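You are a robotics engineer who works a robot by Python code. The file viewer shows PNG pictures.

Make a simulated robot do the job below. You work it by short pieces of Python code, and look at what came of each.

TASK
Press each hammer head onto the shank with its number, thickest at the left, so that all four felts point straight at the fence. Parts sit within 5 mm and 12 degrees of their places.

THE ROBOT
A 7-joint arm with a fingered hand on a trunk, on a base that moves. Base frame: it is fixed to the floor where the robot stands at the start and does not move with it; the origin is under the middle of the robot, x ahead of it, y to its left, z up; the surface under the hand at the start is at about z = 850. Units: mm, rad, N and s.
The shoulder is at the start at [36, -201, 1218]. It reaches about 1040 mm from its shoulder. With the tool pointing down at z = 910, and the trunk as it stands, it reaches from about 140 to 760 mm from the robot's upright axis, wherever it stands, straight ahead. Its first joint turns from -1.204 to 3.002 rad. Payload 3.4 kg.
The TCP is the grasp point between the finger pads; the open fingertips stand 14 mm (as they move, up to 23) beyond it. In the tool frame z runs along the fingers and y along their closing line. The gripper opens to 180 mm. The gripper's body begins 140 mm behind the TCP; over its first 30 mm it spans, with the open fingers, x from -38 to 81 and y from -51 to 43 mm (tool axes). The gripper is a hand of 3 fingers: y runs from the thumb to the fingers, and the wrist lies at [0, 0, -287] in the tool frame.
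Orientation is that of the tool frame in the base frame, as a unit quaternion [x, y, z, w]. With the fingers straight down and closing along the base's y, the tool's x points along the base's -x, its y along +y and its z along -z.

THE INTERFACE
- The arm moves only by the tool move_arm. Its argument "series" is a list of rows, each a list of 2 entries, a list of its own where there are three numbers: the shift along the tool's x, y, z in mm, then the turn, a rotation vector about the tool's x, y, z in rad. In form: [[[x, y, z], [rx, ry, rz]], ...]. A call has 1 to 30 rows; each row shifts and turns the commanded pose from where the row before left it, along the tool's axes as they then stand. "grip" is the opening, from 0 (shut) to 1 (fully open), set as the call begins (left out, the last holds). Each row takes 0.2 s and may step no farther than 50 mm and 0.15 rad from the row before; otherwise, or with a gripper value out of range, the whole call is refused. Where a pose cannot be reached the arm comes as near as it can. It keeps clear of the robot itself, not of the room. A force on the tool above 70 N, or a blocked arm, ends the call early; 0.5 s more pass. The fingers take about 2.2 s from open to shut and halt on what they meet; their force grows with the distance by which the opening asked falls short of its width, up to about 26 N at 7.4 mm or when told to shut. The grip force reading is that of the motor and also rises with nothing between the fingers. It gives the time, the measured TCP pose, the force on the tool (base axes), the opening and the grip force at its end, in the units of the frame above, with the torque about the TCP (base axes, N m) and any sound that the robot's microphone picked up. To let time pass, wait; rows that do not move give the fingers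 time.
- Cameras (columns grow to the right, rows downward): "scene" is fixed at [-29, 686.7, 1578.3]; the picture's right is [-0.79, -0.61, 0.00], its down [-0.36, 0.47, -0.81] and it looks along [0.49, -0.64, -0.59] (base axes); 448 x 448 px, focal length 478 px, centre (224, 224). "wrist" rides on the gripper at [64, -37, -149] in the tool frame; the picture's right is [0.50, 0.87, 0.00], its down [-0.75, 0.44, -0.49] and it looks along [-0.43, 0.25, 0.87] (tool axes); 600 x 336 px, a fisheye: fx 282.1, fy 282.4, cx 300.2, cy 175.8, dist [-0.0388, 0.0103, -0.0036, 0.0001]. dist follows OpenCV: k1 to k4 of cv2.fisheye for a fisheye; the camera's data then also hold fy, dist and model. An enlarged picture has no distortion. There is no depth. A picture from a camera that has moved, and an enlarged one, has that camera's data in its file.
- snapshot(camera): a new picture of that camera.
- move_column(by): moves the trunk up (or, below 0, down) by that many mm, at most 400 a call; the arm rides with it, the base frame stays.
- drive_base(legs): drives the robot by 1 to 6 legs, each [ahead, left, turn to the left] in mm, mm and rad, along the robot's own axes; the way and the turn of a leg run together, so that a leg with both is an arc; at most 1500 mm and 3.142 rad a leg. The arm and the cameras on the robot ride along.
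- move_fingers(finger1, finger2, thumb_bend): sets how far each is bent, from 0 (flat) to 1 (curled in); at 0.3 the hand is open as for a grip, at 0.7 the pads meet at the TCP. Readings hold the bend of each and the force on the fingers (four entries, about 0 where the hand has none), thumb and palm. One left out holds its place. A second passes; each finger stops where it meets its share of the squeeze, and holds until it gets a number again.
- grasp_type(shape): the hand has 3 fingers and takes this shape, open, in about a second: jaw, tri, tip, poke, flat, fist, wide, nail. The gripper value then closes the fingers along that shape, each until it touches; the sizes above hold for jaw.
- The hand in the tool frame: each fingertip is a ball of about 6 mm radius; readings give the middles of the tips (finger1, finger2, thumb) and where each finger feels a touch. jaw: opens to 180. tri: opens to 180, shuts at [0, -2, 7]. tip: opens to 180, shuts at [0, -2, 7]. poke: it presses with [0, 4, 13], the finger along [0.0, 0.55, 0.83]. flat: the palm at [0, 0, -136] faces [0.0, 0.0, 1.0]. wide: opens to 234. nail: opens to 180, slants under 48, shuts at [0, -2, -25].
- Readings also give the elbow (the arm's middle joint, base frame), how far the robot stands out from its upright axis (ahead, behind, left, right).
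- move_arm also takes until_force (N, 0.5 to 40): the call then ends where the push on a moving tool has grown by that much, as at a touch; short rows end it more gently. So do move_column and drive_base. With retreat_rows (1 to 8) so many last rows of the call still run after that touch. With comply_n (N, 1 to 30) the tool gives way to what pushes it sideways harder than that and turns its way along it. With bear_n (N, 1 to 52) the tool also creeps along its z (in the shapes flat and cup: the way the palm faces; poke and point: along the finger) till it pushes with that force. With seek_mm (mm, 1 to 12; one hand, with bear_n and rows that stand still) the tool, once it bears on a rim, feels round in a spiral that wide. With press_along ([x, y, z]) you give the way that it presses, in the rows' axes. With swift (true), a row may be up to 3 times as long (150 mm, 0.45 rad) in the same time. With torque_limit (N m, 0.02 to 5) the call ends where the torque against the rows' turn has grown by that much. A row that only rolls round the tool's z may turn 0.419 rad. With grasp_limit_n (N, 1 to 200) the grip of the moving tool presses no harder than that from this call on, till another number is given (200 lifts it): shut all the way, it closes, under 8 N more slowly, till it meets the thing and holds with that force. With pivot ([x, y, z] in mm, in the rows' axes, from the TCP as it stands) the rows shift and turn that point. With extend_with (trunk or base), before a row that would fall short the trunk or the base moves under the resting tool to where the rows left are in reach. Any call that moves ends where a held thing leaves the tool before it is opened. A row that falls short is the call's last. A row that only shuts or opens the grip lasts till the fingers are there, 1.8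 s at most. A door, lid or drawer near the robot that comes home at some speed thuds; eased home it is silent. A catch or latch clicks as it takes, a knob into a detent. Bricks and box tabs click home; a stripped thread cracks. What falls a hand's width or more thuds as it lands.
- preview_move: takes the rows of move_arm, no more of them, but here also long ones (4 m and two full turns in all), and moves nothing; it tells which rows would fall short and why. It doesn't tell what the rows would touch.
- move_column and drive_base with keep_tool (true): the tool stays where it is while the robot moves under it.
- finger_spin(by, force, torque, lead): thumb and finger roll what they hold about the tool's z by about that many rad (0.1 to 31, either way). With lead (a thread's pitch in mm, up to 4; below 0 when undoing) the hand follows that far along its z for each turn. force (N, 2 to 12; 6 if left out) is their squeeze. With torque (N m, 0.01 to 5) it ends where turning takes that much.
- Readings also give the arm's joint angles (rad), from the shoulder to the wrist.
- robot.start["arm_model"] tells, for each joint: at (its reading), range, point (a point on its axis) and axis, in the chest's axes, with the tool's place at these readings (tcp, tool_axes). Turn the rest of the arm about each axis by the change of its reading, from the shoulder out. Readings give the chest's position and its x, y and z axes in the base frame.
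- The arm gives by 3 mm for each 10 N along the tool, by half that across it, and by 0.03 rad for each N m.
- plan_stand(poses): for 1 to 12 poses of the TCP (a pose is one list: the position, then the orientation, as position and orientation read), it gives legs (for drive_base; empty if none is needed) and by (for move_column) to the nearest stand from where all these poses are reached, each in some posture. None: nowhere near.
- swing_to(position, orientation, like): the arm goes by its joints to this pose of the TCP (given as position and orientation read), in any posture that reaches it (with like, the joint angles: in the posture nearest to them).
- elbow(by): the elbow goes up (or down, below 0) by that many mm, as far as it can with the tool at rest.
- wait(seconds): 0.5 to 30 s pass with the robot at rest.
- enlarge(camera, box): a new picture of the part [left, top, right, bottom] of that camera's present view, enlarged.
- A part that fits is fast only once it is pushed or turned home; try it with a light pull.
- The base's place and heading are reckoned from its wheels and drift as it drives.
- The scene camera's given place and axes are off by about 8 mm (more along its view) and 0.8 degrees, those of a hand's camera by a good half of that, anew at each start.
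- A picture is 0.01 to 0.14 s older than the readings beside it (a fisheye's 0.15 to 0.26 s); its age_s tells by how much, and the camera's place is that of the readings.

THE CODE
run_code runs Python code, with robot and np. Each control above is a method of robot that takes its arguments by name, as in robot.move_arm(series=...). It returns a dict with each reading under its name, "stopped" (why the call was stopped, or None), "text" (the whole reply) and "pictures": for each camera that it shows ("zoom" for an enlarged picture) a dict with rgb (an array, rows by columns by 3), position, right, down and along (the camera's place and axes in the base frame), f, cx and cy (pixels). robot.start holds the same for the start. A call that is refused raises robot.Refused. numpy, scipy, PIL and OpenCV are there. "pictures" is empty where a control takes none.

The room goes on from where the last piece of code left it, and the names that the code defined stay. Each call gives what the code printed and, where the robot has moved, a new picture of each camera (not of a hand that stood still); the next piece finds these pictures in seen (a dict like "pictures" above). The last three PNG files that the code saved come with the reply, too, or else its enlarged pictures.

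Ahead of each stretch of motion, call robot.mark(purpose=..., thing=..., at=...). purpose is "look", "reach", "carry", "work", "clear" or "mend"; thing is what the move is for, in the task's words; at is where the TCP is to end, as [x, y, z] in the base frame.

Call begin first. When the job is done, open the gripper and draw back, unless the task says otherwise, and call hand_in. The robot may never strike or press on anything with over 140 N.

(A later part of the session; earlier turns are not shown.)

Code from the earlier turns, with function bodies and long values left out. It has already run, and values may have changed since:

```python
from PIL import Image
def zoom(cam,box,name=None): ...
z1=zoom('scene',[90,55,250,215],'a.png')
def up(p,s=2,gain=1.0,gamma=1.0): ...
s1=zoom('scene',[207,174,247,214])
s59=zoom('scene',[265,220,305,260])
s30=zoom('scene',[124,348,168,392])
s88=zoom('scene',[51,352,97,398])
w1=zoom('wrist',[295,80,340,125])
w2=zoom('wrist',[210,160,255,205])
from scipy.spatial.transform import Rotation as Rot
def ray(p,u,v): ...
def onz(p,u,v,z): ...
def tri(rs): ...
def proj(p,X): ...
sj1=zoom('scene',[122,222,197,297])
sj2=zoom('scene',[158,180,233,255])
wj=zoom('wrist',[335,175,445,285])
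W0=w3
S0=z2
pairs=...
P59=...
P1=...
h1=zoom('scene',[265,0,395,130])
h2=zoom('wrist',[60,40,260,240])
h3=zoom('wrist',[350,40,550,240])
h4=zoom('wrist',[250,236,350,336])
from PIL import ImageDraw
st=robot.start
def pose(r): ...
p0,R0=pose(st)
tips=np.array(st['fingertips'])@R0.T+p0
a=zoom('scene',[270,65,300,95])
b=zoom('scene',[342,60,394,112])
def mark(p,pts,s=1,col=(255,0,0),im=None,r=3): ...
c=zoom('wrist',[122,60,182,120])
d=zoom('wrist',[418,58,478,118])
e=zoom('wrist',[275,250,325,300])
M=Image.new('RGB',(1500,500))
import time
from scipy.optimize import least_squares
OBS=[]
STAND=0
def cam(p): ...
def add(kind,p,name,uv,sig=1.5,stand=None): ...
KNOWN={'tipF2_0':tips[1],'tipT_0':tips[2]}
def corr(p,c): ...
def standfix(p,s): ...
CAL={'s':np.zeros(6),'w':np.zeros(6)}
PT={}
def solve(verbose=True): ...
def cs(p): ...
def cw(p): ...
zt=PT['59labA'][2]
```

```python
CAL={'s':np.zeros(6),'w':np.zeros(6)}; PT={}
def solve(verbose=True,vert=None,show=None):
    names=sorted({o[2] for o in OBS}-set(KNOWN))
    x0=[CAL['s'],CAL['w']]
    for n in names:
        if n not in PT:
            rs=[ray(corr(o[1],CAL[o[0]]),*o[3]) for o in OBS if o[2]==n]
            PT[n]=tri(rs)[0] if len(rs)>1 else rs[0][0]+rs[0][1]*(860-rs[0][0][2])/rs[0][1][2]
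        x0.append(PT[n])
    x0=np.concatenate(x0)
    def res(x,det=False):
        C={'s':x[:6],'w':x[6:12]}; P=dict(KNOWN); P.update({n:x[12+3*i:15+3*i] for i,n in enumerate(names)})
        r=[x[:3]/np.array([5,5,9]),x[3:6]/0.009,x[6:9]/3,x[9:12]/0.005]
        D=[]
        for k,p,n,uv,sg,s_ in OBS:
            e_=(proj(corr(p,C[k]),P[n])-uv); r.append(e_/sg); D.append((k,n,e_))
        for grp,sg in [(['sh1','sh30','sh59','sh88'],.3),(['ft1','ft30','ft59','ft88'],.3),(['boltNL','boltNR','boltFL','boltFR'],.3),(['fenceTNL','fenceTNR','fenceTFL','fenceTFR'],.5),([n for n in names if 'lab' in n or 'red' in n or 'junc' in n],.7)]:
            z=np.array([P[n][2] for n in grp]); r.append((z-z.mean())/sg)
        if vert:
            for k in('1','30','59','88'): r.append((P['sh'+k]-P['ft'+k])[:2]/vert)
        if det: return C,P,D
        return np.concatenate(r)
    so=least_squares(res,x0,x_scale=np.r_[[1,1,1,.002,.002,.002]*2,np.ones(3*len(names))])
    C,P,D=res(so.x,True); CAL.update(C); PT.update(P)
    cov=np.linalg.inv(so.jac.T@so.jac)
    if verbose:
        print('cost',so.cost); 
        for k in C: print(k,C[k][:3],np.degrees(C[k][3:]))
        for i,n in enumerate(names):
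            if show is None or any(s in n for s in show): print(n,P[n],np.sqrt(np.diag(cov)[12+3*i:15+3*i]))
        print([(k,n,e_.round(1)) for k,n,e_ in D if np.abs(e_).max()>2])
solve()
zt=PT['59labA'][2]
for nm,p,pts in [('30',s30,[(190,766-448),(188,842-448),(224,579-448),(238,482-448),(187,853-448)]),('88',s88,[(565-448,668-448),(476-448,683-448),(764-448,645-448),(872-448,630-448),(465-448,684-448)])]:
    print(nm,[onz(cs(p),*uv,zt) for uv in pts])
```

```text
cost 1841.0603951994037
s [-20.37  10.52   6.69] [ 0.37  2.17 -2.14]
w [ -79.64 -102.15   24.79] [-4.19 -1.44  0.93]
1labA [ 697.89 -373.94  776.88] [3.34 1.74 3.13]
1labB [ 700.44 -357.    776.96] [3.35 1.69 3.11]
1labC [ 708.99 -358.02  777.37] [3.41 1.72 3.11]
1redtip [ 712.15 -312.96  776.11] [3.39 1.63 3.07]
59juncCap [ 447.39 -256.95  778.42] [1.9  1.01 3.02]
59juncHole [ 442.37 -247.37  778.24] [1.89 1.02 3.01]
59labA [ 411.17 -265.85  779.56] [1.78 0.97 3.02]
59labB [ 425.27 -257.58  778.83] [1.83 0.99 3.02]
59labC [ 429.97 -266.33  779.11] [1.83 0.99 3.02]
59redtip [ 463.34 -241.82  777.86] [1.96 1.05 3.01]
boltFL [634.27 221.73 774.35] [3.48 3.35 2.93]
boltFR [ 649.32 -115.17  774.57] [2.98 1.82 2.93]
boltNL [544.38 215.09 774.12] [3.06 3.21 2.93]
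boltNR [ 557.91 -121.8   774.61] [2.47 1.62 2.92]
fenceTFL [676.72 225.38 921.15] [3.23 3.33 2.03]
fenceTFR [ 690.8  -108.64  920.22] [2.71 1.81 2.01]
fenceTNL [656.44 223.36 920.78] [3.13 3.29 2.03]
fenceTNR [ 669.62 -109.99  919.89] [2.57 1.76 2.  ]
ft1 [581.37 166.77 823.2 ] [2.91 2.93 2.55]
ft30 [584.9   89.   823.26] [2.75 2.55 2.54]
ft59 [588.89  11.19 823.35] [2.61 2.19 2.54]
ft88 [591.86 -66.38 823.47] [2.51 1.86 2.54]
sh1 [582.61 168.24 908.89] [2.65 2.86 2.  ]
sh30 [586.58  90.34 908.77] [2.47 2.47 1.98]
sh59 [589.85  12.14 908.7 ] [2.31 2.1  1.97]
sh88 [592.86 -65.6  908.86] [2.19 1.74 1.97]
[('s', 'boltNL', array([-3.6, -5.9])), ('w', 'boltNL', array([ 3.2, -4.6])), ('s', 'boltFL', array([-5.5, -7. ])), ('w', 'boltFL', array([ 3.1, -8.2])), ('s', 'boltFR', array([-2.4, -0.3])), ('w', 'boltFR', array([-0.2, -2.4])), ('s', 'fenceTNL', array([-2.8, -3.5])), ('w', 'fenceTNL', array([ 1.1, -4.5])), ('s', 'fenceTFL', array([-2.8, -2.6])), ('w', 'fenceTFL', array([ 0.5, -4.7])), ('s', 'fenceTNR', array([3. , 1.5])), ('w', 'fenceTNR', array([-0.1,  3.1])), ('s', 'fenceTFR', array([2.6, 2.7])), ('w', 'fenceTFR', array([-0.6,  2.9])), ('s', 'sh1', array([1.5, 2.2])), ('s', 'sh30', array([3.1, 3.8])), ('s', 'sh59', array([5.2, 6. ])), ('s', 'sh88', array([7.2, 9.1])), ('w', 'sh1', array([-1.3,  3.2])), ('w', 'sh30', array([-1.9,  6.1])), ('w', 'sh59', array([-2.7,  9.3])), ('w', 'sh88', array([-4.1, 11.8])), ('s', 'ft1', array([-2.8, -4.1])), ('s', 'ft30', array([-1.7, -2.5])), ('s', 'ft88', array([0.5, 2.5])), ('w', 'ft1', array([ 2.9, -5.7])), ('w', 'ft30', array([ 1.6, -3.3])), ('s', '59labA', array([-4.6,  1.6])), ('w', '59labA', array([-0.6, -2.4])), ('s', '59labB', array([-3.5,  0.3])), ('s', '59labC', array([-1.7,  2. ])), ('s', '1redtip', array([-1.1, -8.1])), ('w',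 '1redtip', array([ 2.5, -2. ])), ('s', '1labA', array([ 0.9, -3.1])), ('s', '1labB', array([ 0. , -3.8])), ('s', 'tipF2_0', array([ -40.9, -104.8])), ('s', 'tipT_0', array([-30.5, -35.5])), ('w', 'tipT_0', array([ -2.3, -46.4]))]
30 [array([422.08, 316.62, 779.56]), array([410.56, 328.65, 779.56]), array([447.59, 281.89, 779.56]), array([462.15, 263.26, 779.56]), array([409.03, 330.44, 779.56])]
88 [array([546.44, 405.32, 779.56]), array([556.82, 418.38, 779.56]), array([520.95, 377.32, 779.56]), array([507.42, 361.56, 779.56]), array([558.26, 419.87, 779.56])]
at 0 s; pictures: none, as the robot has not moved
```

```python
for n in sorted({o[2] for o in OBS}-set(KNOWN)):
    rs=[ray(o[1],*o[3]) for o in OBS if o[2]==n]
    X,e_=tri(rs); print(n,X,np.round(e_[0],1),[ (proj(o[1],X)-o[3]).round(1) for o in OBS if o[2]==n])
for o in OBS:
    if o[2] in KNOWN: print(o[2],proj(o[1],KNOWN[o[2]])-o[3])
for p in (S0,W0,wj,sj1,sj2,s59,w1,w2,s1): print(cam(p))
```

```text
1labA [ 668.31 -270.82  840.54] 5.4 [array([-15.7, -13. ]), array([  5.2, -18.9])]
1labB [ 669.54 -254.4   841.79] 5.3 [array([-15.5, -12.9]), array([  5. , -18.4])]
1labC [ 676.95 -255.01  843.18] 4.8 [array([-14. , -11.8]), array([  4.6, -16.8])]
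1redtip [ 678.11 -212.27  842.92] 5.0 [array([-14.4, -12.5]), array([  4.6, -16.8])]
59juncCap [ 430.96 -160.43  840.31] 2.2 [array([-8.9, -3.5]), array([ 1.9, -9.3])]
59juncHole [ 425.76 -151.1   840.61] 2.2 [array([-9. , -3.5]), array([ 2. , -9.4])]
59labA [ 396.55 -169.12  840.09] 2.0 [array([-8.2, -2.6]), array([ 1.8, -8.8])]
59labB [ 409.78 -161.04  840.07] 2.3 [array([-9.3, -3.3]), array([ 2. , -9.8])]
59labC [ 414.68 -169.58  840.  ] 2.1 [array([-8.4, -3. ]), array([ 1.8, -8.9])]
59redtip [ 445.46 -145.76  841.19] 2.4 [array([-9.5, -4.1]), array([ 2.1, -9.8])]
boltFL [590.67 280.5  856.07] 0.6 [array([-0.5, -0.4]), array([ 0.1, -0.6])]
boltFR [610.95 -27.42 851.58] 2.5 [array([-2.1, -1.6]), array([ 0.8, -3.4])]
boltNL [507.57 275.81 855.89] 0.2 [array([-0.2, -0. ]), array([ 0. , -0.2])]
boltNR [527.58 -32.88 850.31] 2.5 [array([-2.3, -1.5]), array([ 0.9, -3.6])]
fenceTFL [629.27 278.08 994.11] 1.3 [array([-1.2, -1.3]), array([ 0.2, -2. ])]
fenceTFR [648.07 -23.52 990.82] 4.1 [array([-3.1, -3.6]), array([ 1.6, -6.9])]
fenceTNL [611.   276.62 993.4 ] 2.3 [array([-2.2, -2.4]), array([ 0.3, -3.6])]
fenceTNR [629.68 -24.4  989.19] 5.1 [array([-4. , -4.4]), array([ 2. , -8.7])]
ft1 [543.47 229.9  902.66] 1.1 [array([-2.5, -1.9]), array([ 0.4, -2.1])]
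ft30 [547.77 159.43 901.46] 1.7 [array([-3.6, -2.8]), array([ 0.7, -3.3])]
ft59 [552.75  88.69 900.18] 2.1 [array([-4.2, -3.3]), array([ 0.9, -4.1])]
ft88 [557.17  17.83 898.81] 2.6 [array([-5. , -3.8]), array([ 1.2, -5.1])]
sh1 [543.4  228.49 983.24] 1.4 [array([-3.1, -2.8]), array([ 0.4, -3. ])]
sh30 [548.26 158.18 982.09] 2.1 [array([-4.4, -4. ]), array([ 0.8, -4.6])]
sh59 [552.8   87.48 980.8 ] 2.5 [array([-5.1, -4.6]), array([ 1.1, -5.7])]
sh88 [557.4   16.9  979.86] 2.9 [array([-5.6, -5. ]), array([ 1.4, -6.7])]
tipF2_0 [   2.7  -113.67]
tipT_0 [  3.04 -71.81]
tipT_0 [-1257.29 -1542.78]
{'position': array([ -29. ,  686.7, 1578.3]), 'right': array([-0.79, -0.61,  0.  ]), 'down': array([-0.36,  0.47, -0.81]), 'along': array([ 0.49, -0.64, -0.59]), 'f': 1339.2, 'cx': 403.2, 'cy': 137.2, 'age_s': 0.034}
{'position': array([ 322.3, -258.4, 1383.7]), 'right': array([-0.5 ,  0.87,  0.  ]), 'down': array([0.75, 0.43, 0.49]), 'along': array([ 0.43,  0.25, -0.87]), 'f': 921.0, 'cx': 0.7, 'cy': 99.0, 'age_s': 0.223}
{'position': array([ 322.3, -258.4, 1383.7]), 'right': array([-0.5 ,  0.87,  0.  ]), 'down': array([0.75, 0.43, 0.49]), 'along': array([ 0.43,  0.25, -0.87]), 'f': 1233.7, 'cx': -153.1, 'cy': 18.5, 'age_s': 0.223}
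{'position': array([ -29. ,  686.7, 1578.3]), 'right': array([-0.79, -0.61,  0.  ]), 'down': array([-0.36,  0.47, -0.81]), 'along': array([ 0.49, -0.64, -0.59]), 'f': 2856.9, 'cx': 609.3, 'cy': 11.9, 'age_s': 0.034}
{'position': array([ -29. ,  686.7, 1578.3]), 'right': array([-0.79, -0.61,  0.  ]), 'down': array([-0.36,  0.47, -0.81]), 'along': array([ 0.49, -0.64, -0.59]), 'f': 2856.9, 'cx': 394.2, 'cy': 262.8, 'age_s': 0.034}
{'position': array([ -29. ,  686.7, 1578.3]), 'right': array([-0.79, -0.61,  0.  ]), 'down': array([-0.36,  0.47, -0.81]), 'along': array([ 0.49, -0.64, -0.59]), 'f': 5356.7, 'cx': -459.2, 'cy': 44.8, 'age_s': 0.034}
{'position': array([ 322.3, -258.4, 1383.7]), 'right': array([-0.5 ,  0.87,  0.  ]), 'down': array([0.75, 0.43, 0.49]), 'along': array([ 0.43,  0.25, -0.87]), 'f': 2238.3, 'cx': 155.2, 'cy': 903.6, 'age_s': 0.223}
{'position': array([ 322.3, -258.4, 1383.7]), 'right': array([-0.5 ,  0.87,  0.  ]), 'down': array([0.75, 0.43, 0.49]), 'along': array([ 0.43,  0.25, -0.87]), 'f': 2238.3, 'cx': 854.8, 'cy': 244.1, 'age_s': 0.223}
{'position': array([ -29. ,  686.7, 1578.3]), 'right': array([-0.79, -0.61,  0.  ]), 'down': array([-0.36,  0.47, -0.81]), 'along': array([ 0.49, -0.64, -0.59]), 'f': 5356.7, 'cx': 190.4, 'cy': 560.0, 'age_s': 0.034}
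at 0 s; pictures: none, as the robot has not moved
```

```python
OBS=[o if not(o[0]=='w' and o[2]=='tipT_0') else (o[0],o[1],'tipF2_0',o[3],o[4],o[5]) for o in OBS]
CAL={'s':np.zeros(6),'w':np.zeros(6)}; PT={}
solve(vert=0.5)
zt=PT['59labA'][2]
for nm,p,pts in [('30',s30,[(190,766-448),(188,842-448),(224,579-448),(238,482-448),(187,853-448)]),('88',s88,[(565-448,668-448),(476-448,683-448),(764-448,645-448),(872-448,630-448),(465-448,684-448)])]:
    print(nm,[onz(cs(p),*uv,zt) for uv in pts])
sc=cs(robot.start['pictures']['scene'])
print('table edge',[onz(sc,*uv,zt-10) for uv in [(377,190),(176,447)]])
print('card',[onz(sc,*uv,zt-10) for uv in [(241,155),(148,207),(102,186)]])
print('card top',[tri([ray(cs(z1),*a_),ray(cw(w3b),*b_)]) for a_,b_,w3b in [((20,134),(490,565),zoom('wrist',[120,180,280,336]))]])
```

```text
cost 14.948311734755418
s [ 3.98 -2.36 -0.05] [ 0.62 -0.04 -0.66]
w [ 1.6  -0.96 -3.2 ] [-0.06 -0.27  0.22]
1labA [ 662.1  -271.9   859.75] [2.41 1.31 2.83]
1labB [ 663.77 -256.01  860.13] [2.41 1.27 2.82]
1labC [ 671.43 -256.8   860.72] [2.46 1.28 2.82]
1redtip [ 672.81 -214.89  860.08] [2.43 1.21 2.8 ]
59juncCap [ 428.35 -163.91  860.01] [1.2  0.91 2.73]
59juncHole [ 423.33 -154.83  860.06] [1.2  0.92 2.72]
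59labA [ 394.56 -172.38  860.25] [1.15 0.92 2.72]
59labB [ 407.6  -164.5   860.02] [1.17 0.91 2.72]
59labC [ 412.3  -172.83  860.1 ] [1.17 0.91 2.73]
59redtip [ 442.76 -149.63  860.17] [1.24 0.92 2.72]
boltFL [589.02 272.21 865.05] [2.44 3.12 2.74]
boltFR [607.62 -33.17 865.12] [2.06 1.53 2.73]
boltNL [506.4  267.12 865.1 ] [2.17 3.01 2.73]
boltNR [524.79 -38.8  865.11] [1.65 1.4  2.73]
fenceTFL [ 628.32  271.3  1000.82] [2.33 3.11 1.95]
fenceTFR [ 645.96  -28.34 1001.04] [1.98 1.51 1.92]
fenceTNL [ 609.92  269.67 1000.64] [2.25 3.08 1.94]
fenceTNR [ 627.36  -29.38 1000.72] [1.86 1.47 1.92]
ft1 [542.32 221.6  911.44] [1.95 2.71 2.4 ]
ft30 [546.5  151.55 911.4 ] [1.81 2.31 2.39]
ft59 [550.93  81.36 911.41] [1.68 1.93 2.39]
ft88 [555.    11.29 911.39] [1.59 1.56 2.39]
sh1 [542.39 221.28 991.14] [1.89 2.69 1.91]
sh30 [546.79 151.31 991.1 ] [1.74 2.29 1.9 ]
sh59 [551.01  81.09 991.02] [1.61 1.9  1.89]
sh88 [555.2   11.12 991.12] [1.51 1.52 1.88]
[('s', '1labC', array([0.5, 2.4])), ('s', 'tipF2_0', array([-0.3, -2.5]))]
30 [array([403.83, 352.29, 860.25]), array([392.92, 363.3 , 860.25]), array([428.02, 320.46, 860.25]), array([441.84, 303.39, 860.25]), array([391.46, 364.94, 860.25])]
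88 [array([522.19, 433.96, 860.25]), array([532.17, 446.08, 860.25]), array([497.76, 408.04, 860.25]), array([484.83, 393.5 , 860.25]), array([533.55, 447.46, 860.25])]
table edge [array([ 348.78, -535.38,  850.25]), array([276.54, 403.72, 850.25])]
card [array([ 787.92, -461.1 ,  850.25]), array([803.79, -52.96, 850.25]), array([988.16, -46.86, 850.25])]
card top [(array([ 948.21,  -44.79, 1113.59]), [np.float64(1.051981725438332), np.float64(1.051981725438125)])]
at 0 s; pictures: 030_zoom.png
```

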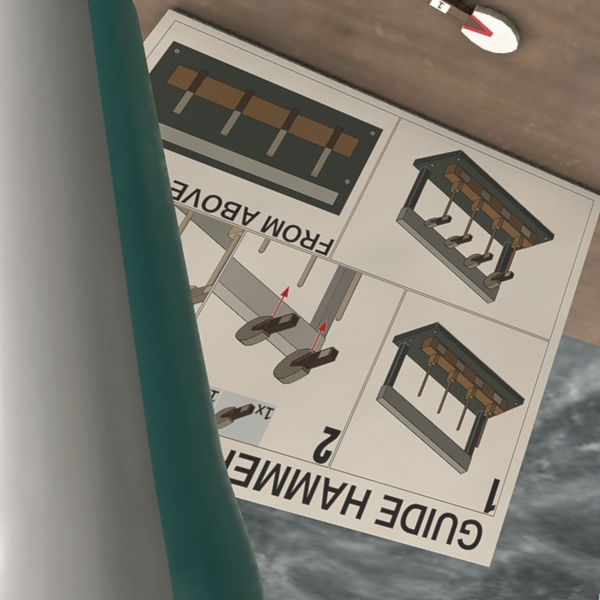

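```python
AM=st['arm_model']; Q0=np.array(AM['at']); QR=np.array(AM['range']); AP=np.array(AM['point']); AX=np.array(AM['axis']); AX/=np.linalg.norm(AX,axis=1)[:,None]
def orth(B):
    U,_,Vt=np.linalg.svd(B); return U@Vt
T0=np.array(AM['tcp']); RT0=orth(np.array(AM['tool_axes']).T)
CP=np.array(st['chest position']); CR=orth(np.array(st['chest axes']).T)
def fk(q,cp=CP,cr=CR,full=False):
    R=np.eye(3);t=np.zeros(3);pts=[];axs=[]
    for i in range(7):
        pts.append(cp+cr@(R@AP[i]+t)); axs.append(cr@R@AX[i])
        Ri=Rot.from_rotvec(AX[i]*(q[i]-Q0[i])).as_matrix()
        t=t+R@(AP[i]-Ri@AP[i]); R=R@Ri
    p=cp+cr@(R@T0+t); Rr=cr@R@RT0
    return (p,Rr,np.array(pts),np.array(axs)) if full else (p,Rr)
print(fk(Q0,full=True))
def ik(p,R,q0,cp=CP,cr=CR,it=60,center=0.05):
    q=np.array(q0,float); mid=QR.mean(1); half=(QR[:,1]-QR[:,0])/2
    for _ in range(it):
        pp,Rr,pts,axs=fk(q,cp,cr,True)
        e=np.r_[(p-pp)/300,Rot.from_matrix(R@Rr.T).as_rotvec()]
        J=np.r_[np.cross(axs,pp-pts).T/300,axs.T]
        Jp=J.T@np.linalg.inv(J@J.T+1e-3*np.eye(6))
        g=-((q-mid)/half)**5*center
        dq=Jp@e+(np.eye(7)-Jp@J)@g
        dq*=min(1,0.3/np.abs(dq).max())
        q=np.clip(q+dq,QR[:,0],QR[:,1])
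    pp,Rr=fk(q,cp,cr)
    return q,np.linalg.norm(p-pp),Rot.from_matrix(R@Rr.T).magnitude()
Z=np.array([0,0,1.])
def dirv(deg): return np.array([np.cos(np.radians(deg)),np.sin(np.radians(deg)),0])
def Rxz(x,z):
    x=np.array(x,float);z=np.array(z,float);z/=np.linalg.norm(z);x=x-z*(x@z);x/=np.linalg.norm(x); return np.array([x,np.cross(z,x),z]).T
HEAD={'1':(np.array([668,-250,855.]),84.),'59':(np.array([414,-166,855.]),31.),'30':(np.array([407,348,855.]),-51.),'88':(np.array([518,429,855.]),-132.)}
JY=3.5
def interp(A,B,n):
    rv=Rot.from_matrix(B[1]@A[1].T).as_rotvec()
    return [(A[0]+(B[0]-A[0])*t,Rot.from_rotvec(rv*t).as_matrix()@A[1]) for t in np.linspace(0,1,n+1)[1:]]
def run_path(ps,q,cp,n=8):
    out=[]
    for A,B in zip(ps[:-1],ps[1:]):
        worst=0
        for P in interp(A,B,n):
            q,ep,er=ik(P[0],P[1],q,cp,CR,it=12); worst=max(worst,ep+er*300)
        out.append((q.copy(),worst))
    return out
for sgn in (1,-1):
  for by in (0,300):
    cp=CP+np.array([0,by,0]); print('sgn',sgn,'base y',by)
    ps=[(p0+np.array([0,by,0]),R0)];lab=[]
    for k in ['1','30','59','88']:
        c,a_=HEAD[k]; f=dirv(a_); ps.append((c+Z*8,Rxz(sgn*f,-Z))); lab.append('pick'+k)
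        f=dirv(JY+80); ps.append((PT['sh'+k],Rxz(sgn*f,-np.cross(f,-Z)))); lab.append('set'+k)
        ps.append((PT['sh'+k],Rxz(sgn*f,-Z))); lab.append('top'+k)
        ps.append((PT['sh'+k],Rxz(sgn*dirv(JY),-Z))); lab.append('turn'+k)
    for l_,(q,w) in zip(lab,run_path(ps,Q0,cp)): print(l_,q,round(w,1),fk(q,cp,CR,True)[2][3].round())
```

```text
(array([ 383.29, -215.49, 1237.45]), array([[-1.,  0.,  0.],
       [ 0.,  1., -0.],
       [-0., -0., -1.]]), array([[  35.43, -125.7 , 1218.33],
       [  35.44, -200.6 , 1218.3 ],
       [  41.7 , -268.7 , 1311.31],
       [  86.7 , -418.26, 1533.16],
       [ 198.17, -382.52, 1548.3 ],
       [ 382.63, -214.72, 1524.71],
       [ 382.76, -214.79, 1469.72]]), array([[ 0.  , -1.  ,  0.  ],
       [-1.  ,  0.  ,  0.07],
       [ 0.05, -0.59,  0.81],
       [-0.32,  0.75,  0.57],
       [ 0.89,  0.45, -0.1 ],
       [-0.45,  0.89, -0.  ],
       [ 0.  , -0.  , -1.  ]]))
sgn 1 base y 0
pick1 [-1.    2.57  0.03  1.32 -0.21  0.75  3.  ] 175.1 [ 332. -409. 1350.]
set1 [-1.15  2.57  0.85  2.34  0.62 -2.01  3.  ] 736.0 [ 357. -390. 1319.]
top1 [-1.15  2.57  1.4   1.73  1.85 -1.35  1.76] 734.9 [ 355. -384. 1335.]
turn1 [-1.15  2.57  1.35  1.74  1.86 -1.31  3.  ] 465.9 [ 355. -384. 1334.]
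pick30 [-1.15  2.57  1.28  2.04  1.58 -1.29  3.  ] 728.7 [ 356. -384. 1331.]
set30 [-1.15  2.57  0.77  2.37  0.51 -2.01  3.  ] 653.9 [ 356. -391. 1317.]
top30 [-1.15  2.57  1.37  1.76  1.86 -1.36  1.67] 638.6 [ 355. -384. 1334.]
turn30 [-1.15  2.57  1.35  1.76  1.87 -1.33  3.  ] 360.7 [ 355. -384. 1333.]
pick59 [-0.96  2.38  0.7   2.42  1.5  -0.97  2.54] 289.1 [ 297. -451. 1352.]
set59 [-1.15  2.57  0.66  2.37  0.31 -2.01  2.99] 545.8 [ 356. -394. 1314.]
top59 [-1.15  2.57  1.34  1.79  1.86 -1.36  1.58] 506.5 [ 355. -384. 1333.]
turn59 [-1.15  2.57  1.33  1.79  1.87 -1.35  2.98] 253.7 [ 355. -384. 1333.]
pick88 [-1.15  2.57  1.18  1.81  1.64 -1.26  3.  ] 1188.5 [ 356. -385. 1328.]
set88 [-1.15  2.57  0.65  2.35 -0.02 -2.01  2.59] 1192.5 [ 356. -394. 1314.]
top88 [-1.15  2.57  1.3   1.83  1.86 -1.37  1.49] 364.0 [ 356. -384. 1332.]
turn88 [-1.15  2.57  1.29  1.83  1.87 -1.36  2.88] 146.3 [ 356. -384. 1332.]
sgn 1 base y 300
pick1 [-1.15  2.51  0.02  0.63 -0.18  1.15  2.71] 109.1 [ 337. -128. 1299.]
set1 [-1.15  2.57  0.51  2.4  -0.21 -2.01  2.53] 237.6 [ 355.  -97. 1311.]
top1 [-1.01  2.57  1.12  1.95  1.93 -1.26  1.37] 225.9 [ 338.  -86. 1372.]
turn1 [-0.99  2.57  1.1   1.95  1.94 -1.25  2.76] 28.7 [ 335.  -86. 1375.]
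pick30 [-1.15  2.57  1.12  2.27  1.52 -1.19  3.  ] 470.9 [ 356.  -86. 1327.]
set30 [-1.15  2.57  0.36  2.39 -0.34 -2.01  2.54] 417.4 [ 353. -101. 1308.]
top30 [-0.88  2.52  0.93  1.97  1.98 -1.19  1.22] 114.6 [ 310. -104. 1398.]
turn30 [-0.86  2.54  0.9   1.97  2.   -1.17  2.6 ] 0.0 [ 309.  -99. 1406.]
pick59 [-0.26  1.67  0.05  2.16  1.51 -1.3   1.65] 0.0 [  78. -283. 1247.]
set59 [-1.15  2.54  0.18  2.36 -0.47 -2.    2.61] 130.0 [ 346. -113. 1304.]
top59 [-0.78  2.44  0.78  1.96  2.01 -1.16  1.06] 52.9 [ 280. -131. 1409.]
turn59 [-0.79  2.44  0.79  1.96  2.   -1.17  2.46] 0.0 [ 280. -133. 1406.]
pick88 [-0.04  2.57  0.71  2.51  2.86  0.87  3.  ] 1274.8 [  89.  -93. 1549.]
set88 [-1.15  2.25  0.13  2.29 -0.69 -1.75  2.54] 1771.4 [ 275. -197. 1276.]
top88 [-0.69  2.39  0.62  1.91  2.05 -1.13  0.88] 8.5 [ 254. -149. 1417.]
turn88 [-0.73  2.35  0.68  1.92  2.01 -1.18  2.31] 0.0 [ 254. -160. 1403.]
sgn -1 base y 0
pick1 [-1.15  2.57  0.64  1.11 -0.91  1.08  0.38] 58.9 [ 356. -394. 1314.]
set1 [-1.15  2.57  1.11  2.17 -2.75  2.01  2.66] 723.4 [ 356. -386. 1326.]
top1 [-1.15  2.57  1.3   1.37 -1.21  1.36  1.4 ] 746.4 [ 356. -384. 1332.]
turn1 [-1.15  2.57  1.26  1.37 -1.19  1.33  2.79] 481.1 [ 356. -384. 1331.]
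pick30 [-1.15  2.57  1.07  1.71 -1.41  1.03  3.  ] 600.6 [ 357. -387. 1325.]
set30 [-1.15  2.57  1.    2.18 -2.63  2.01  2.94] 735.0 [ 357. -387. 1323.]
top30 [-1.15  2.57  1.27  1.4  -1.21  1.36  1.31] 655.3 [ 356. -384. 1331.]
turn30 [-1.15  2.57  1.24  1.4  -1.19  1.34  2.7 ] 376.8 [ 356. -385. 1330.]
pick59 [-0.98  2.41  0.69  2.04 -1.41  0.96  2.11] 307.5 [ 307. -442. 1350.]
set59 [-1.15  2.57  1.02  2.27 -2.86  2.01  2.52] 508.9 [ 357. -387. 1324.]
top59 [-1.15  2.57  1.23  1.43 -1.21  1.36  1.21] 494.3 [ 356. -385. 1330.]
turn59 [-1.15  2.57  1.22  1.43 -1.2   1.36  2.61] 271.2 [ 356. -385. 1329.]
pick88 [-1.15  2.57  1.14  1.76  1.7  -0.94  2.76] 845.9 [ 356. -386. 1327.]
set88 [-1.15  2.57  1.54  1.63 -1.91 -2.01  2.62] 1427.2 [ 353. -383. 1339.]
top88 [-0.49  2.57  0.57  1.63 -2.86 -1.08 -2.68] 1721.9 [ 230. -396. 1489.]
turn88 [-0.59  2.57  0.4   1.65 -2.86 -0.84 -1.18] 497.4 [ 256. -400. 1465.]
sgn -1 base y 300
pick1 [-1.15  2.43  0.3   0.6  -0.47  1.2  -0.35] 142.4 [ 324. -145. 1296.]
set1 [-1.15  2.57  0.49  2.4  -0.19 -2.01 -0.58] 236.2 [ 355.  -97. 1310.]
top1 [-1.01  2.57  1.12  1.95  1.93 -1.27 -1.78] 227.1 [ 338.  -86. 1371.]
turn1 [-1.02  2.57  1.12  1.95  1.92 -1.27 -0.38] 22.0 [ 339.  -86. 1369.]
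pick30 [-1.15  2.57  1.1   2.26  1.55 -1.1   1.2 ] 193.4 [ 357.  -86. 1326.]
set30 [-1.15  2.57  0.34  2.39 -0.31 -2.01 -0.56] 400.3 [ 353. -101. 1308.]
top30 [-0.88  2.52  0.93  1.97  1.98 -1.19 -1.93] 110.5 [ 310. -104. 1398.]
turn30 [-0.89  2.51  0.95  1.97  1.97 -1.2  -0.53] 0.0 [ 311. -106. 1395.]
pick59 [-0.3   1.63  0.12  2.16  1.49 -1.34 -1.5 ] 0.0 [  75. -284. 1233.]
set59 [-1.15  2.57  0.15  2.37 -0.44 -2.01 -0.49] 115.0 [ 351. -106. 1305.]
top59 [-0.78  2.45  0.77  1.96  2.01 -1.15 -2.09] 51.4 [ 280. -130. 1410.]
turn59 [-0.82  2.41  0.83  1.96  1.98 -1.19 -0.67] 0.0 [ 281. -139. 1398.]
pick88 [-1.15  2.57  1.16  1.9   1.68 -1.12  2.4 ] 362.0 [ 356.  -85. 1328.]
set88 [-1.15  2.15  1.38  2.51 -0.3  -2.01  3.  ] 1009.6 [ 258. -206. 1297.]
top88 [-1.15  0.23  1.93  2.51 -2.86 -0.6   2.38] 1271.1 [-312.  -17. 1097.]
turn88 [-1.15 -0.12  1.21  2.51 -2.86  0.11  2.93] 1287.3 [-321.  116. 1069.]
at 0 s; pictures: none, as the robot has not moved
```

```python
def skew(a): return np.array([[0,-a[2],a[1]],[a[2],0,-a[0]],[-a[1],a[0],0]])
KX=[skew(a) for a in AX]; KX2=[k@k for k in KX]
def fkb(Q,cp=CP,cr=CR):
    n=len(Q);R=np.tile(cr,(n,1,1));t=np.tile(cp,(n,1)).astype(float);pts=[];axs=[]
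    for i in range(7):
        pts.append(R@AP[i]+t);axs.append(R@AX[i])
        d=(Q[:,i]-Q0[i])[:,None,None];Ri=np.eye(3)+np.sin(d)*KX[i]+(1-np.cos(d))*KX2[i]
        t=t+np.einsum('nij,nj->ni',R,AP[i]-Ri@AP[i]);R=R@Ri
    return R@T0+t,R@RT0,np.stack(pts,1),np.stack(axs,1)
MID=QR.mean(1);HALF=(QR[:,1]-QR[:,0])/2
def ikb(p,R,Q,cp=CP,cr=CR,it=40,center=0.05):
    Q=Q.copy()
    for j in range(it):
        pp,Rr,pts,axs=fkb(Q,cp,cr)
        e=np.c_[(p-pp)/300,Rot.from_matrix(R@Rr.transpose(0,2,1)).as_rotvec()]
        J=np.concatenate([np.cross(axs,pp[:,None]-pts).transpose(0,2,1)/300,axs.transpose(0,2,1)],1)
        Jp=J.transpose(0,2,1)@np.linalg.inv(J@J.transpose(0,2,1)+1e-3*np.eye(6))
        m=np.minimum(Q-QR[:,0],QR[:,1]-Q)
        g=-np.sign(Q-MID)*np.exp(-m/0.25)*center*(j<it-3)*4
        dq=(Jp@e[...,None])[...,0]+((np.eye(7)-Jp@J)@g[...,None])[...,0]
        dq*=np.minimum(1,0.4/np.abs(dq).max(1))[:,None]
        Q=np.clip(Q+dq,QR[:,0],QR[:,1])
    pp,Rr,pts,_=fkb(Q,cp,cr)
    err=np.linalg.norm(p-pp,axis=1)+300*Rot.from_matrix(R@Rr.transpose(0,2,1)).magnitude()
    return Q,err,pts
rng=np.random.default_rng(0)
QS=MID+HALF*rng.uniform(-.9,.9,(150,7))
def margin(Q): return np.minimum(Q-QR[:,0],QR[:,1]-Q).min(-1)
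def sols(p,R,cp,cr=CR,top=3):
    Q,err,pts=ikb(p,R,QS,cp,cr,it=50); ok=err<2; Q=Q[ok];pts=pts[ok]
    o=np.argsort(-margin(Q)); out=[]
    for i in o:
        if all(np.abs(Q[i]-q).max()>0.8 for q,_ in out): out.append((Q[i],pts[i,3]))
    return out[:top]
def poses(k,sgn,psi=80):
    c,a_=HEAD[k]; f=dirv(JY+psi)
    return {'pick':(c+Z*8,Rxz(sgn*dirv(a_),-Z)),'set':(PT['sh'+k],Rxz(sgn*f,-np.cross(f,-Z))),'top':(PT['sh'+k],Rxz(sgn*f,-Z)),'turn':(PT['sh'+k],Rxz(sgn*dirv(JY),-Z))}
t0=time.time()
for off in [(0,0,0),(-100,300,0)]:
    cp=CP+off; print('stand',off)
    for k in ['1','88']:
        for n,P in poses(k,1).items():
            for q,el in sols(*P,cp): print(k,n,q,round(margin(q),2),el.round())
print(time.time()-t0)
```

```text
stand (0, 0, 0)
1 pick [ 1.71  0.68 -1.89  1.48  1.67 -1.32  0.88] 0.68 [ 353. -420. 1236.]
1 pick [ 1.57  0.67 -1.67  1.06 -1.54  1.43 -2.65] 0.36 [ 356. -416. 1198.]
1 pick [ 1.2   0.64 -1.09  1.47  1.21 -1.75  0.82] 0.26 [ 339. -407. 1099.]
1 set [ 0.53 -0.19 -1.27  1.83  2.02  1.61 -2.11] 0.21 [215. -98. 892.]
1 set [ 0.57 -0.21 -1.45  1.47 -1.08 -1.63  1.42] 0.19 [223. -90. 900.]
1 top [ 1.74 -0.12 -1.55  1.35  1.68 -1.61  1.59] 0.28 [ 411. -123. 1262.]
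1 top [ 1.74 -0.16 -1.6   0.93 -1.44  1.6  -1.94] 0.25 [ 408. -109. 1263.]
1 turn [ 1.74 -0.16 -1.6   0.93 -1.45  1.61 -0.54] 0.25 [ 408. -109. 1262.]
1 turn [ 2.08 -0.21 -1.96  1.32  2.15 -1.26  2.85] 0.15 [ 374.  -92. 1370.]
1 turn [ 2.16 -0.29 -2.4   1.03 -0.53  1.19 -0.77] 0.11 [ 358.  -69. 1385.]
88 set [ 0.15  0.13 -0.98  1.98 -1.25 -1.18  1.19] 0.53 [  92. -225.  837.]
88 set [ 0.49  0.34 -1.12  2.32  2.22  1.56 -2.11] 0.19 [ 206. -303.  887.]
88 set [ 1.96 -0.31 -2.41  2.06 -2.54  2.   -0.42] 0.0 [ 383.  -63. 1315.]
88 top [ 2.01  0.36 -1.87  1.8   1.89 -1.34  1.46] 0.66 [ 383. -307. 1349.]
88 top [ 1.96  0.34 -1.94  1.42 -1.21  1.39 -2.05] 0.62 [ 391. -301. 1332.]
88 turn [ 1.97  0.34 -1.94  1.42 -1.21  1.39 -0.65] 0.62 [ 390. -301. 1333.]
88 turn [ 2.2   0.26 -2.11  1.78  2.09 -1.14  2.76] 0.24 [ 362. -272. 1411.]
stand (-100, 300, 0)
1 set [ 0.16  0.17 -0.67  1.95 -1.07 -0.9   1.12] 0.57 [  1.  55. 840.]
1 set [ 0.81  0.6  -1.48  1.98 -0.77 -1.49  1.65] 0.51 [167. -93. 977.]
1 set [ 0.78  0.62 -1.17  2.23  2.54  1.5  -1.83] 0.28 [ 165. -100.  981.]
1 top [ 1.95  0.43 -1.89  1.55  1.88 -1.41  1.16] 0.6 [ 281.  -34. 1326.]
1 top [ 1.91  0.41 -1.94  1.16 -1.23  1.46 -2.35] 0.55 [ 289.  -28. 1309.]
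1 turn [ 1.92  0.41 -1.96  1.16 -1.22  1.44 -0.96] 0.56 [ 288.  -27. 1312.]
1 turn [ 2.02  0.41 -1.98  1.54  1.95 -1.35  2.53] 0.47 [ 278.  -25. 1346.]
88 pick [ 1.51  0.03 -1.59  1.29  1.47 -1.52 -1.14] 0.43 [ 318.  120. 1173.]
88 pick [ 1.5  -0.01 -1.54  0.87 -1.68  1.51  1.61] 0.39 [ 317.  135. 1174.]
88 set [ 0.16  0.85 -0.61  2.02 -0.85 -0.84  1.6 ] 0.49 [  -9. -178.  955.]
88 set [ 0.94  1.15 -1.61  2.03 -0.78 -1.18  2.05] 0.48 [  79. -239. 1100.]
88 set [-0.01  0.23 -0.14  2.07 -0.55 -0.53  0.72] 0.45 [-56.  16. 841.]
88 top [ 1.95  0.76 -1.91  1.52  1.81 -1.48  0.82] 0.53 [ 222. -144. 1304.]
88 top [ 1.69  0.76 -1.52  1.11 -1.57  1.68 -2.68] 0.33 [ 236. -143. 1240.]
88 top [-1.    2.47  0.91  1.51  2.01 -1.3   0.76] 0.09 [ 221. -120. 1359.]
88 turn [ 1.97  0.76 -1.94  1.52  1.83 -1.46  2.21] 0.55 [ 222. -143. 1310.]
88 turn [ 1.93  0.73 -1.98  1.12 -1.28  1.49 -1.3 ] 0.52 [ 231. -137. 1297.]
88 turn [ 2.22 -0.28  2.36  1.48  0.87  1.13 -2.43] 0.12 [ 259.  184. 1411.]
1.5210034847259521
at 0 s; pictures: none, as the robot has not moved
```

```python
def rel(A,B):
    return [list(map(float,A[1].T@(B[0]-A[0]))),list(map(float,Rot.from_matrix(A[1].T@B[1]).as_rotvec()))]
P=poses('1',1)['pick']
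r=robot.preview_move(series=[rel((p0,R0),(P[0]+Z*150,P[1])),[[0,0,140],[0,0,0]]]); print(r['text'])
print('wall',[onz(sc,*uv,0) for uv in [(260,152),(418,234)]])
print('table legs',[onz(sc,*uv,0) for uv in [(322,377)]])
import cv2
def outline(p,z,thr=None):
    a=p['rgb'].astype(float); m=(a.min(2)>(thr or 215)).astype(np.uint8)
    n,lab,stt,_=cv2.connectedComponentsWithStats(m); o=np.argsort(-stt[1:,4])+1
    out=[]
    for i in o[:2]:
        c=max(cv2.findContours((lab==i).astype(np.uint8),cv2.RETR_EXTERNAL,cv2.CHAIN_APPROX_NONE)[0],key=len)
        h=cv2.convexHull(c)[:,0]; out.append(np.array([onz(p,u+.5,v+.5,z) for u,v in h]))
    return out
def topview(p,c,ang,z,ppm=10,L=(-35,70),Wd=25):
    f=dirv(ang);l=np.cross(Z,f)
    S,T=np.meshgrid(np.arange(L[0],L[1],1/ppm),np.arange(Wd,-Wd,-1/ppm))
    X=np.array([c[0],c[1],z])+S[...,None]*f+T[...,None]*l
    uv=proj(p,X.reshape(-1,3)).reshape(*S.shape,2).astype(np.float32)-0.5
    im=cv2.remap(p['rgb'],uv[...,0],uv[...,1],cv2.INTER_CUBIC)
    im=Image.fromarray((np.clip(im/255,0,1)**0.75*255).astype(np.uint8)); d=ImageDraw.Draw(im)
    for s in range(-30,70,10): d.line([((s-L[0])*ppm,0),((s-L[0])*ppm,12)],fill=(0,0,255)); d.text(((s-L[0])*ppm+2,12),str(s),fill=(0,0,255))
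    for t in range(-20,21,10): d.line([(0,(Wd-t)*ppm),(12,(Wd-t)*ppm)],fill=(0,0,255))
    d.line([(0,Wd*ppm),(im.width,Wd*ppm)],fill=(0,200,255))
    return im
M=Image.new('RGB',(1680,800))
for i,(k,p) in enumerate([('1',cw(w2)),('59',cw(w1)),('30',cs(s30)),('88',cs(s88))]):
    M.paste(topview(p,HEAD[k][0],HEAD[k][1],860.1,ppm=8),((i%2)*840,(i//2)*400))
M.save('a.png')
```

```text
would fall short: row 1, 2 (row 1: joint 2, 7 at its end (1 is at the shoulder); short by 124.0 mm and 0.576 rad; another posture of the arm reaches the last pose; with extend_with the robot looks for a place from which the rows are in reach)
fingertips at the last pose, as now bent (base frame): [[724.0, -172.0, 868.0], [706.0, -337.0, 868.0], [572.0, -239.0, 868.0]]
wall [array([ 1663.7 , -1917.32,     0.  ]), array([  421.65, -1657.12,     0.  ])]
table legs [array([ 381. , -488.3,    0. ])]
at 0 s; pictures: scene, wrist, a.png
```

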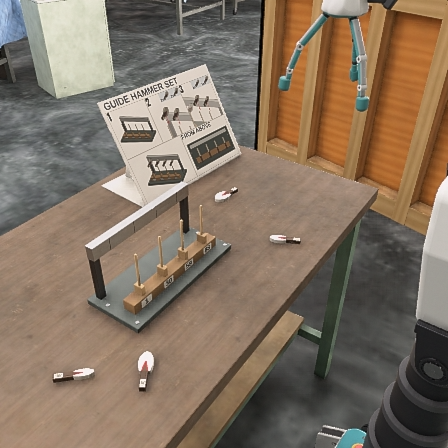

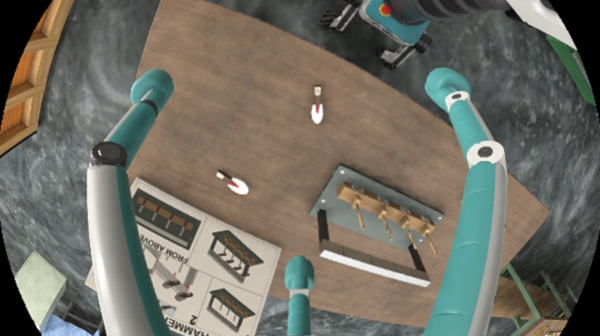

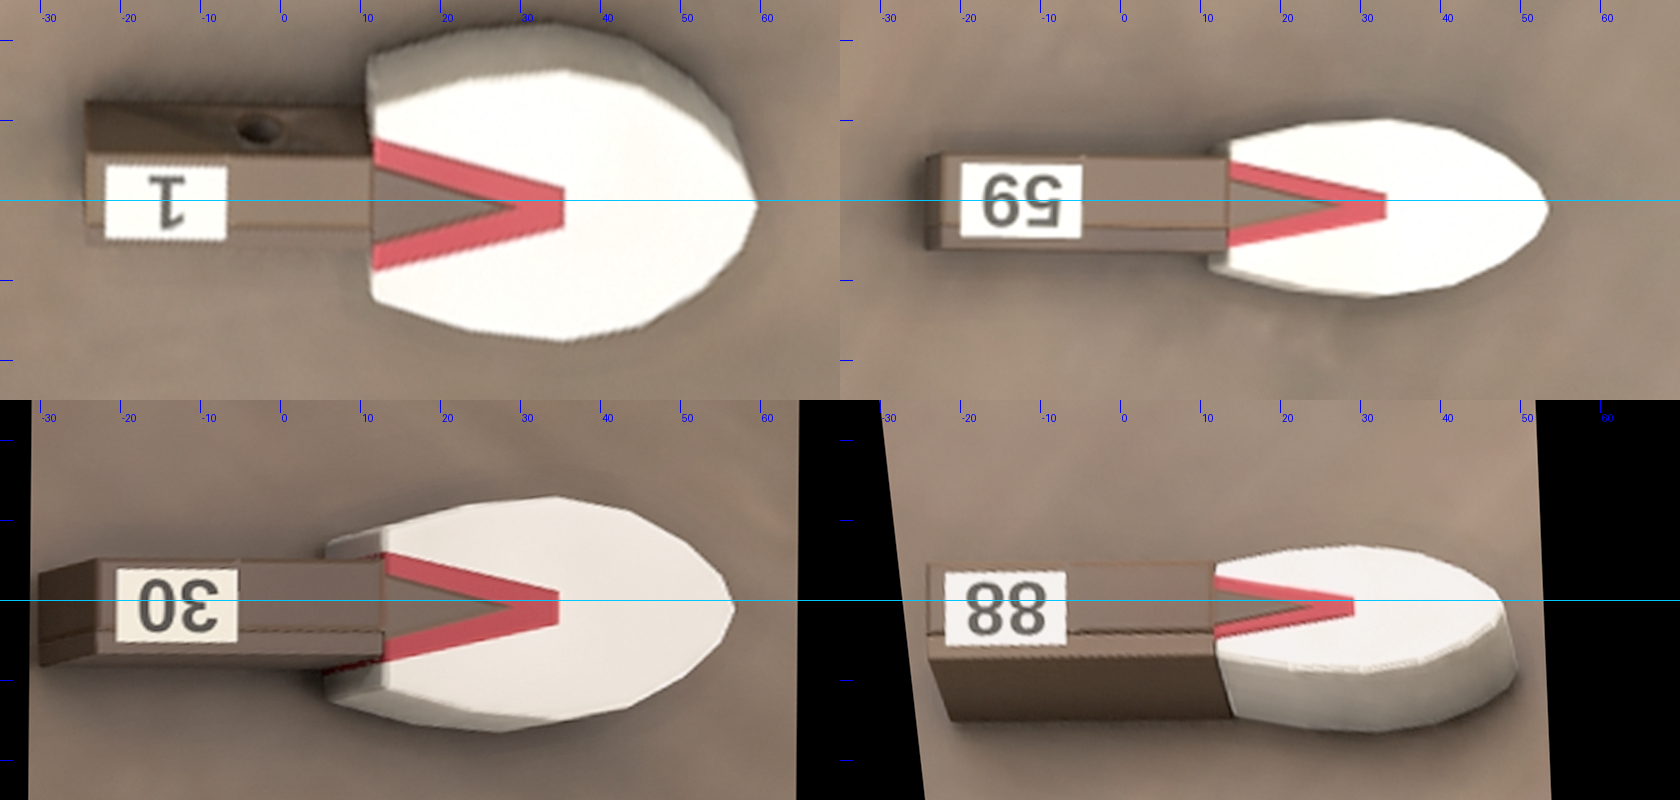

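```python
def chest(dx,dy,dth,dz):
    Rz=Rot.from_rotvec([0,0,dth]).as_matrix(); return Rz@CP+np.array([dx,dy,dz]),Rz@CR
def fkb2(Q,cp,cr):
    n=len(Q);R=cr.copy();t=cp.copy();pts=[];axs=[]
    for i in range(7):
        pts.append(R@AP[i]+t);axs.append(R@AX[i])
        d=(Q[:,i]-Q0[i])[:,None,None];Ri=np.eye(3)+np.sin(d)*KX[i]+(1-np.cos(d))*KX2[i]
        t=t+np.einsum('nij,nj->ni',R,AP[i]-Ri@AP[i]);R=R@Ri
    return R@T0+t,R@RT0,np.stack(pts,1),np.stack(axs,1)
def ikb2(p,R,Q,cp,cr,it=8,center=0.05):
    Q=Q.copy()
    for j in range(it):
        pp,Rr,pts,axs=fkb2(Q,cp,cr)
        e=np.c_[(p-pp)/300,Rot.from_matrix(R@Rr.transpose(0,2,1)).as_rotvec()]
        J=np.concatenate([np.cross(axs,pp[:,None]-pts).transpose(0,2,1)/300,axs.transpose(0,2,1)],1)
        Jp=J.transpose(0,2,1)@np.linalg.inv(J@J.transpose(0,2,1)+1e-3*np.eye(6))
        m=np.minimum(Q-QR[:,0],QR[:,1]-Q)
        g=-np.sign(Q-MID)*np.exp(-m/0.25)*center*(j<it-2)*4
        dq=(Jp@e[...,None])[...,0]+((np.eye(7)-Jp@J)@g[...,None])[...,0]
        dq*=np.minimum(1,0.4/np.abs(dq).max(1))[:,None]
        Q=np.clip(Q+dq,QR[:,0],QR[:,1])
    pp,Rr,pts,_=fkb2(Q,cp,cr)
    return Q,np.linalg.norm(p-pp,axis=1)+300*Rot.from_matrix(R@Rr.transpose(0,2,1)).magnitude(),pts
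import itertools
G=np.array(list(itertools.product([-200,-130,-60,0],[200,280,360,440],[-0.5,-0.25,0,0.25],[-100,0,100])))
ch=[chest(*g) for g in G]; cps=np.array([c[0] for c in ch]); crs=np.array([c[1] for c in ch])
def poses(k,psi=90,tsg=1):
    c,a_=HEAD[k]; f=dirv(JY+psi); fp=dirv(a_)
    return {'pick':(c+Z*10+fp*20,Rxz(fp,-Z)),'lift':(c+Z*180+fp*20,Rxz(fp,-Z)),'set':(PT['sh'+k]+f*20,Rxz(f,-np.cross(f,-Z))),'top':(PT['sh'+k]+Z*8,Rxz(tsg*f,-Z)),'turn':(PT['sh'+k]+Z*8,Rxz(tsg*dirv(JY),-Z))}
seq=[]
for k in ['1','30','59','88']:
    P=poses(k)
    seq+=[(k+n,P[n]) for n in (['set','top','turn'] if k=='1' else ['lift','pick','lift','set','top','turn'])]
Q=np.tile([0.6,0.5,-1.1,2,-0.9,-1.2,1.4],(len(G),1)); Q,err,pts=ikb2(*seq[0][1],Q,cps,crs,it=40)
mg=margin(Q); worst=err.copy(); log=[Q.copy()]; el=[pts[:,3]]; trav=np.zeros(len(G)); jump=np.zeros(len(G))
for (n0,A),(n1,B) in zip(seq[:-1],seq[1:]):
    for Pp in interp(A,B,10):
        Qn,err,pts=ikb2(*Pp,Q,cps,crs,it=6); d=np.abs(Qn-Q).max(1); trav+=d; jump=np.maximum(jump,d); Q=Qn; mg=np.minimum(mg,margin(Q)); worst=np.maximum(worst,err)
    log.append(Q.copy()); el.append(pts[:,3])
o=np.argsort(-(mg-worst*0.01))
for i in o[:15]: print(G[i],round(mg[i],2),round(worst[i],1),round(trav[i],1),round(jump[i],2))
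i=o[0]
for (n,_),q,e_ in zip(seq,log,el): print(n,q[i],e_[i].round())
```

```text
[-200.    440.     -0.25  100.  ] 0.0 601.2 39.7 0.75
[-60.   440.    -0.25   0.  ] 0.0 630.9 36.2 1.13
[-130.   440.    -0.5    0. ] 0.0 640.5 37.5 0.75
[-130.    440.     -0.25    0.  ] 0.0 644.9 34.4 0.74
[-60.  440.   -0.5   0. ] 0.0 649.2 34.3 0.87
[-130.    440.      0.25  100.  ] 0.0 652.2 34.7 0.95
[  0.  440.   -0.5   0. ] 0.0 654.2 35.3 1.17
[   0.    280.      0.25 -100.  ] 0.0 659.8 30.0 0.53
[-60.   360.    -0.25   0.  ] 0.0 662.6 35.1 1.31
[  0.   440.    -0.25   0.  ] 0.0 664.8 37.4 1.31
[-130.   360.    -0.5    0. ] 0.0 675.7 35.4 0.75
[  0.   440.     0.25 100.  ] 0.0 681.5 37.2 1.56
[-200.  280.    0.    0.] 0.0 683.9 32.0 1.05
[-130.    360.     -0.25    0.  ] 0.0 685.4 32.4 0.91
[-200.  360.    0.    0.] 0.0 686.3 33.2 1.05
1set [ 0.65  0.48 -1.1   1.38 -1.21 -0.52  2.03] [ -48.   39. 1032.]
1top [ 1.57 -0.12 -1.53  0.41  1.5  -1.54  0.22] [ 170.  218. 1299.]
1turn [ 1.58 -0.12 -1.59  0.41  1.57 -1.52  1.79] [ 170.  218. 1302.]
30lift [ 2.05  0.06 -2.19  1.43  2.14 -1.12  3.  ] [ 132.  150. 1463.]
30pick [ 1.92 -0.23 -2.57  1.27  2.48 -0.73  3.  ] [ 162.  248. 1401.]
30lift [ 2.21 -0.15 -2.5   1.36  2.59 -0.95  3.  ] [ 121.  230. 1508.]
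30set [ 1.31  0.61 -2.1   1.37 -0.96 -0.9   2.6 ] [  36.  -32. 1200.]
30top [ 1.59 -0.14 -1.76  0.18  1.76 -1.51  0.01] [ 170.  227. 1300.]
30turn [ 1.58 -0.21 -1.58  0.04  1.57 -1.52  1.51] [ 170.  253. 1302.]
59lift [ 1.64  0.38 -1.61  0.36  1.61 -1.57  0.75] [ 115.   36. 1322.]
59pick [ 1.39  0.34 -1.57  0.28  1.59 -1.34  0.72] [ 114.   53. 1234.]
59lift [ 1.63  0.38 -1.57  0.36  1.57 -1.57  0.76] [ 115.   36. 1320.]
59set [ 0.81  0.7  -1.21  1.25 -1.53 -0.42  2.62] [ -55.  -38. 1099.]
59top [ 1.58  0.01 -1.59  0.3   1.58 -1.52 -0.02] [ 165.  170. 1302.]
59turn [ 1.58  0.01 -1.59  0.3   1.58 -1.52  1.55] [ 165.  170. 1302.]
88lift [ 1.87 -0.37 -2.32  0.61  2.41 -1.33  3.  ] [ 159.  307. 1382.]
88pick [ 2.03 -0.4  -2.57  0.98  2.86 -0.6   3.  ] [ 145.  317. 1432.]
88lift [ 2.12 -0.4  -2.57  0.82  2.86 -1.04  3.  ] [ 135.  319. 1459.]
88set [ 0.67  0.69 -0.71  1.18  2.86 -0.24  3.  ] [ -79.  -35. 1080.]
88top [1.56 0.   1.46 0.25 1.71 1.52 2.58] [ 149.  110. 1299.]
88turn [ 1.58 -0.06  1.58  0.36  1.57  1.51  3.  ] [ 156.  131. 1302.]
at 0 s; pictures: none, as the robot has not moved
```

```python
G=np.array(list(itertools.product([-200,-130,-60,0,50],[200,280,360,440,520],[-0.6,-0.4,-0.2,0,0.2],[-150,-50,0,100])))
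ch=[chest(*g) for g in G]; cps=np.array([c[0] for c in ch]); crs=np.array([c[1] for c in ch])
def Ryp(yaw,pitch):  # tool x along yaw; pitch 0 = down, 90 = level
    return Rot.from_rotvec(dirv(yaw)*np.radians(-pitch)).as_matrix()@Rxz(dirv(yaw),-Z)
print(Ryp(90,90))
YP={'1':84-13,'30':-51-10,'59':31-7,'88':228-3}
def seqfor(psi=90):
    seq=[]
    for k in ['1','30','59','88']:
        c,a_=HEAD[k]; fp=dirv(a_); f=dirv(JY+psi); d=YP[k]-(a_ if k!='88' else 228)
        if k!='1': seq+=[(k+'lift',c+Z*180+fp*20,YP[k],0),(k+'pick',c+Z*10+fp*20,YP[k],0),(k+'lift',c+Z*180+fp*20,YP[k],0)]
        seq+=[(k+'set',PT['sh'+k]+f*20,JY+psi,90),(k+'top',PT['sh'+k]+Z*8,JY+psi,0),(k+'turn',PT['sh'+k]+Z*8,JY,0)]
    return seq
def search(seq,top=12):
    Q=np.tile([0.6,0.5,-1.1,2,-0.9,-1.2,1.4],(len(G),1)); Q,err,pts=ikb2(seq[0][1],Ryp(*seq[0][2:]),Q,cps,crs,it=40)
    mg=margin(Q); worst=err.copy(); log=[Q.copy()]; el=[pts[:,3]]; trav=np.zeros(len(G)); jump=np.zeros(len(G))
    for A,B in zip(seq[:-1],seq[1:]):
        for t in np.linspace(0,1,13)[1:]:
            Qn,err,pts=ikb2(A[1]+(B[1]-A[1])*t,Ryp(A[2]+(B[2]-A[2])*t,A[3]+(B[3]-A[3])*t),Q,cps,crs,it=5); d=np.abs(Qn-Q).max(1); trav+=d; jump=np.maximum(jump,d); Q=Qn; mg=np.minimum(mg,margin(Q)); worst=np.maximum(worst,err)
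        log.append(Q.copy()); el.append(pts[:,3])
    o=np.argsort(-(mg-worst*0.01))
    for i in o[:top]: print(G[i],round(mg[i],2),round(worst[i],1),round(trav[i],1),round(jump[i],2))
    i=o[0]
    for s_,q,e_ in zip(seq,log,el): print(s_[0],q[i],e_[i].round())
search(seqfor())
```

```text
[[ 0.  0.  1.]
 [ 1. -0. -0.]
 [ 0.  1. -0.]]
[   0.   520.    -0.4 -150. ] 0.0 20.8 35.0 1.28
[-130.   440.    -0.4 -150. ] 0.0 51.9 47.3 0.71
[   0.   440.    -0.6 -150. ] 0.0 59.0 34.7 1.0
[ -60.   440.    -0.4 -150. ] 0.0 60.1 34.6 0.98
[-60.  440.   -0.4 -50. ] 0.0 60.1 34.1 0.96
[-60.  440.   -0.4   0. ] 0.0 60.5 34.2 0.9
[  0.  440.   -0.6 -50. ] 0.0 67.5 34.3 0.86
[-130.   440.    -0.2 -150. ] 0.0 74.4 35.9 1.0
[  50.   440.    -0.6 -150. ] 0.0 78.6 34.3 0.94
[ 50.  440.   -0.6 -50. ] 0.0 79.3 34.2 0.85
[ -60.   440.    -0.2 -150. ] 0.0 79.6 34.6 1.07
[-200.   440.    -0.2 -150. ] 0.0 81.2 65.3 0.59
1set [ 0.78  0.93 -1.11  2.36 -0.37 -0.83  1.37] [  6. -17. 890.]
1top [ 1.98  0.42 -1.51  1.49  1.88 -1.8   0.65] [ 219.   71. 1197.]
1turn [ 2.22  0.37 -1.88  1.46  2.13 -1.57  2.11] [ 197.   97. 1268.]
30lift [ 2.88  0.08 -2.38  1.8   2.85 -1.18  3.  ] [  79.  258. 1428.]
30pick [ 2.74 -0.1  -2.53  2.01  2.86 -0.72  3.  ] [ 153.  299. 1399.]
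30lift [ 2.89  0.08 -2.39  1.8   2.86 -1.18  3.  ] [  79.  260. 1429.]
30set [ 1.86  1.14 -2.25  2.2  -0.73 -0.73  2.24] [  -9.  -62. 1092.]
30top [ 2.19  0.44 -1.89  1.37  2.08 -1.62  0.41] [ 188.   76. 1253.]
30turn [ 2.23  0.42 -1.95  1.37  2.13 -1.58  1.95] [ 186.   83. 1265.]
59lift [ 2.2   0.7  -1.99  0.94  1.94 -1.81  0.94] [ 116.    9. 1228.]
59pick [ 1.98  0.87 -1.95  1.25  1.82 -1.55  1.08] [  84.  -33. 1151.]
59lift [ 2.18  0.7  -1.95  0.94  1.91 -1.82  0.95] [ 116.    7. 1225.]
59set [ 1.36  1.28 -1.64  2.06 -0.81 -0.42  2.2 ] [ -62.  -62. 1030.]
59top [ 2.14  0.47 -1.87  1.24  2.01 -1.68  0.26] [ 187.   62. 1235.]
59turn [ 2.19  0.45 -1.97  1.23  2.09 -1.63  1.8 ] [ 185.   71. 1251.]
88lift [ 2.14  0.18 -1.52  1.57  2.09 -1.7  -1.31] [ 247.  159. 1260.]
88pick [ 2.01  0.2  -1.76  1.8   1.92 -1.39 -1.23] [ 266.  139. 1207.]
88lift [ 2.22  0.17 -1.62  1.57  2.16 -1.63 -1.36] [ 235.  167. 1285.]
88set [ 0.44  1.08 -0.52  2.07  0.12 -0.27  1.  ] [-82. -23. 898.]
88top [ 1.93  0.49 -1.52  1.04  1.71 -1.87  0.11] [ 206.   49. 1177.]
88turn [ 2.12  0.45 -1.94  1.02  2.02 -1.69  1.62] [ 196.   67. 1229.]
at 0 s; pictures: none, as the robot has not moved
```

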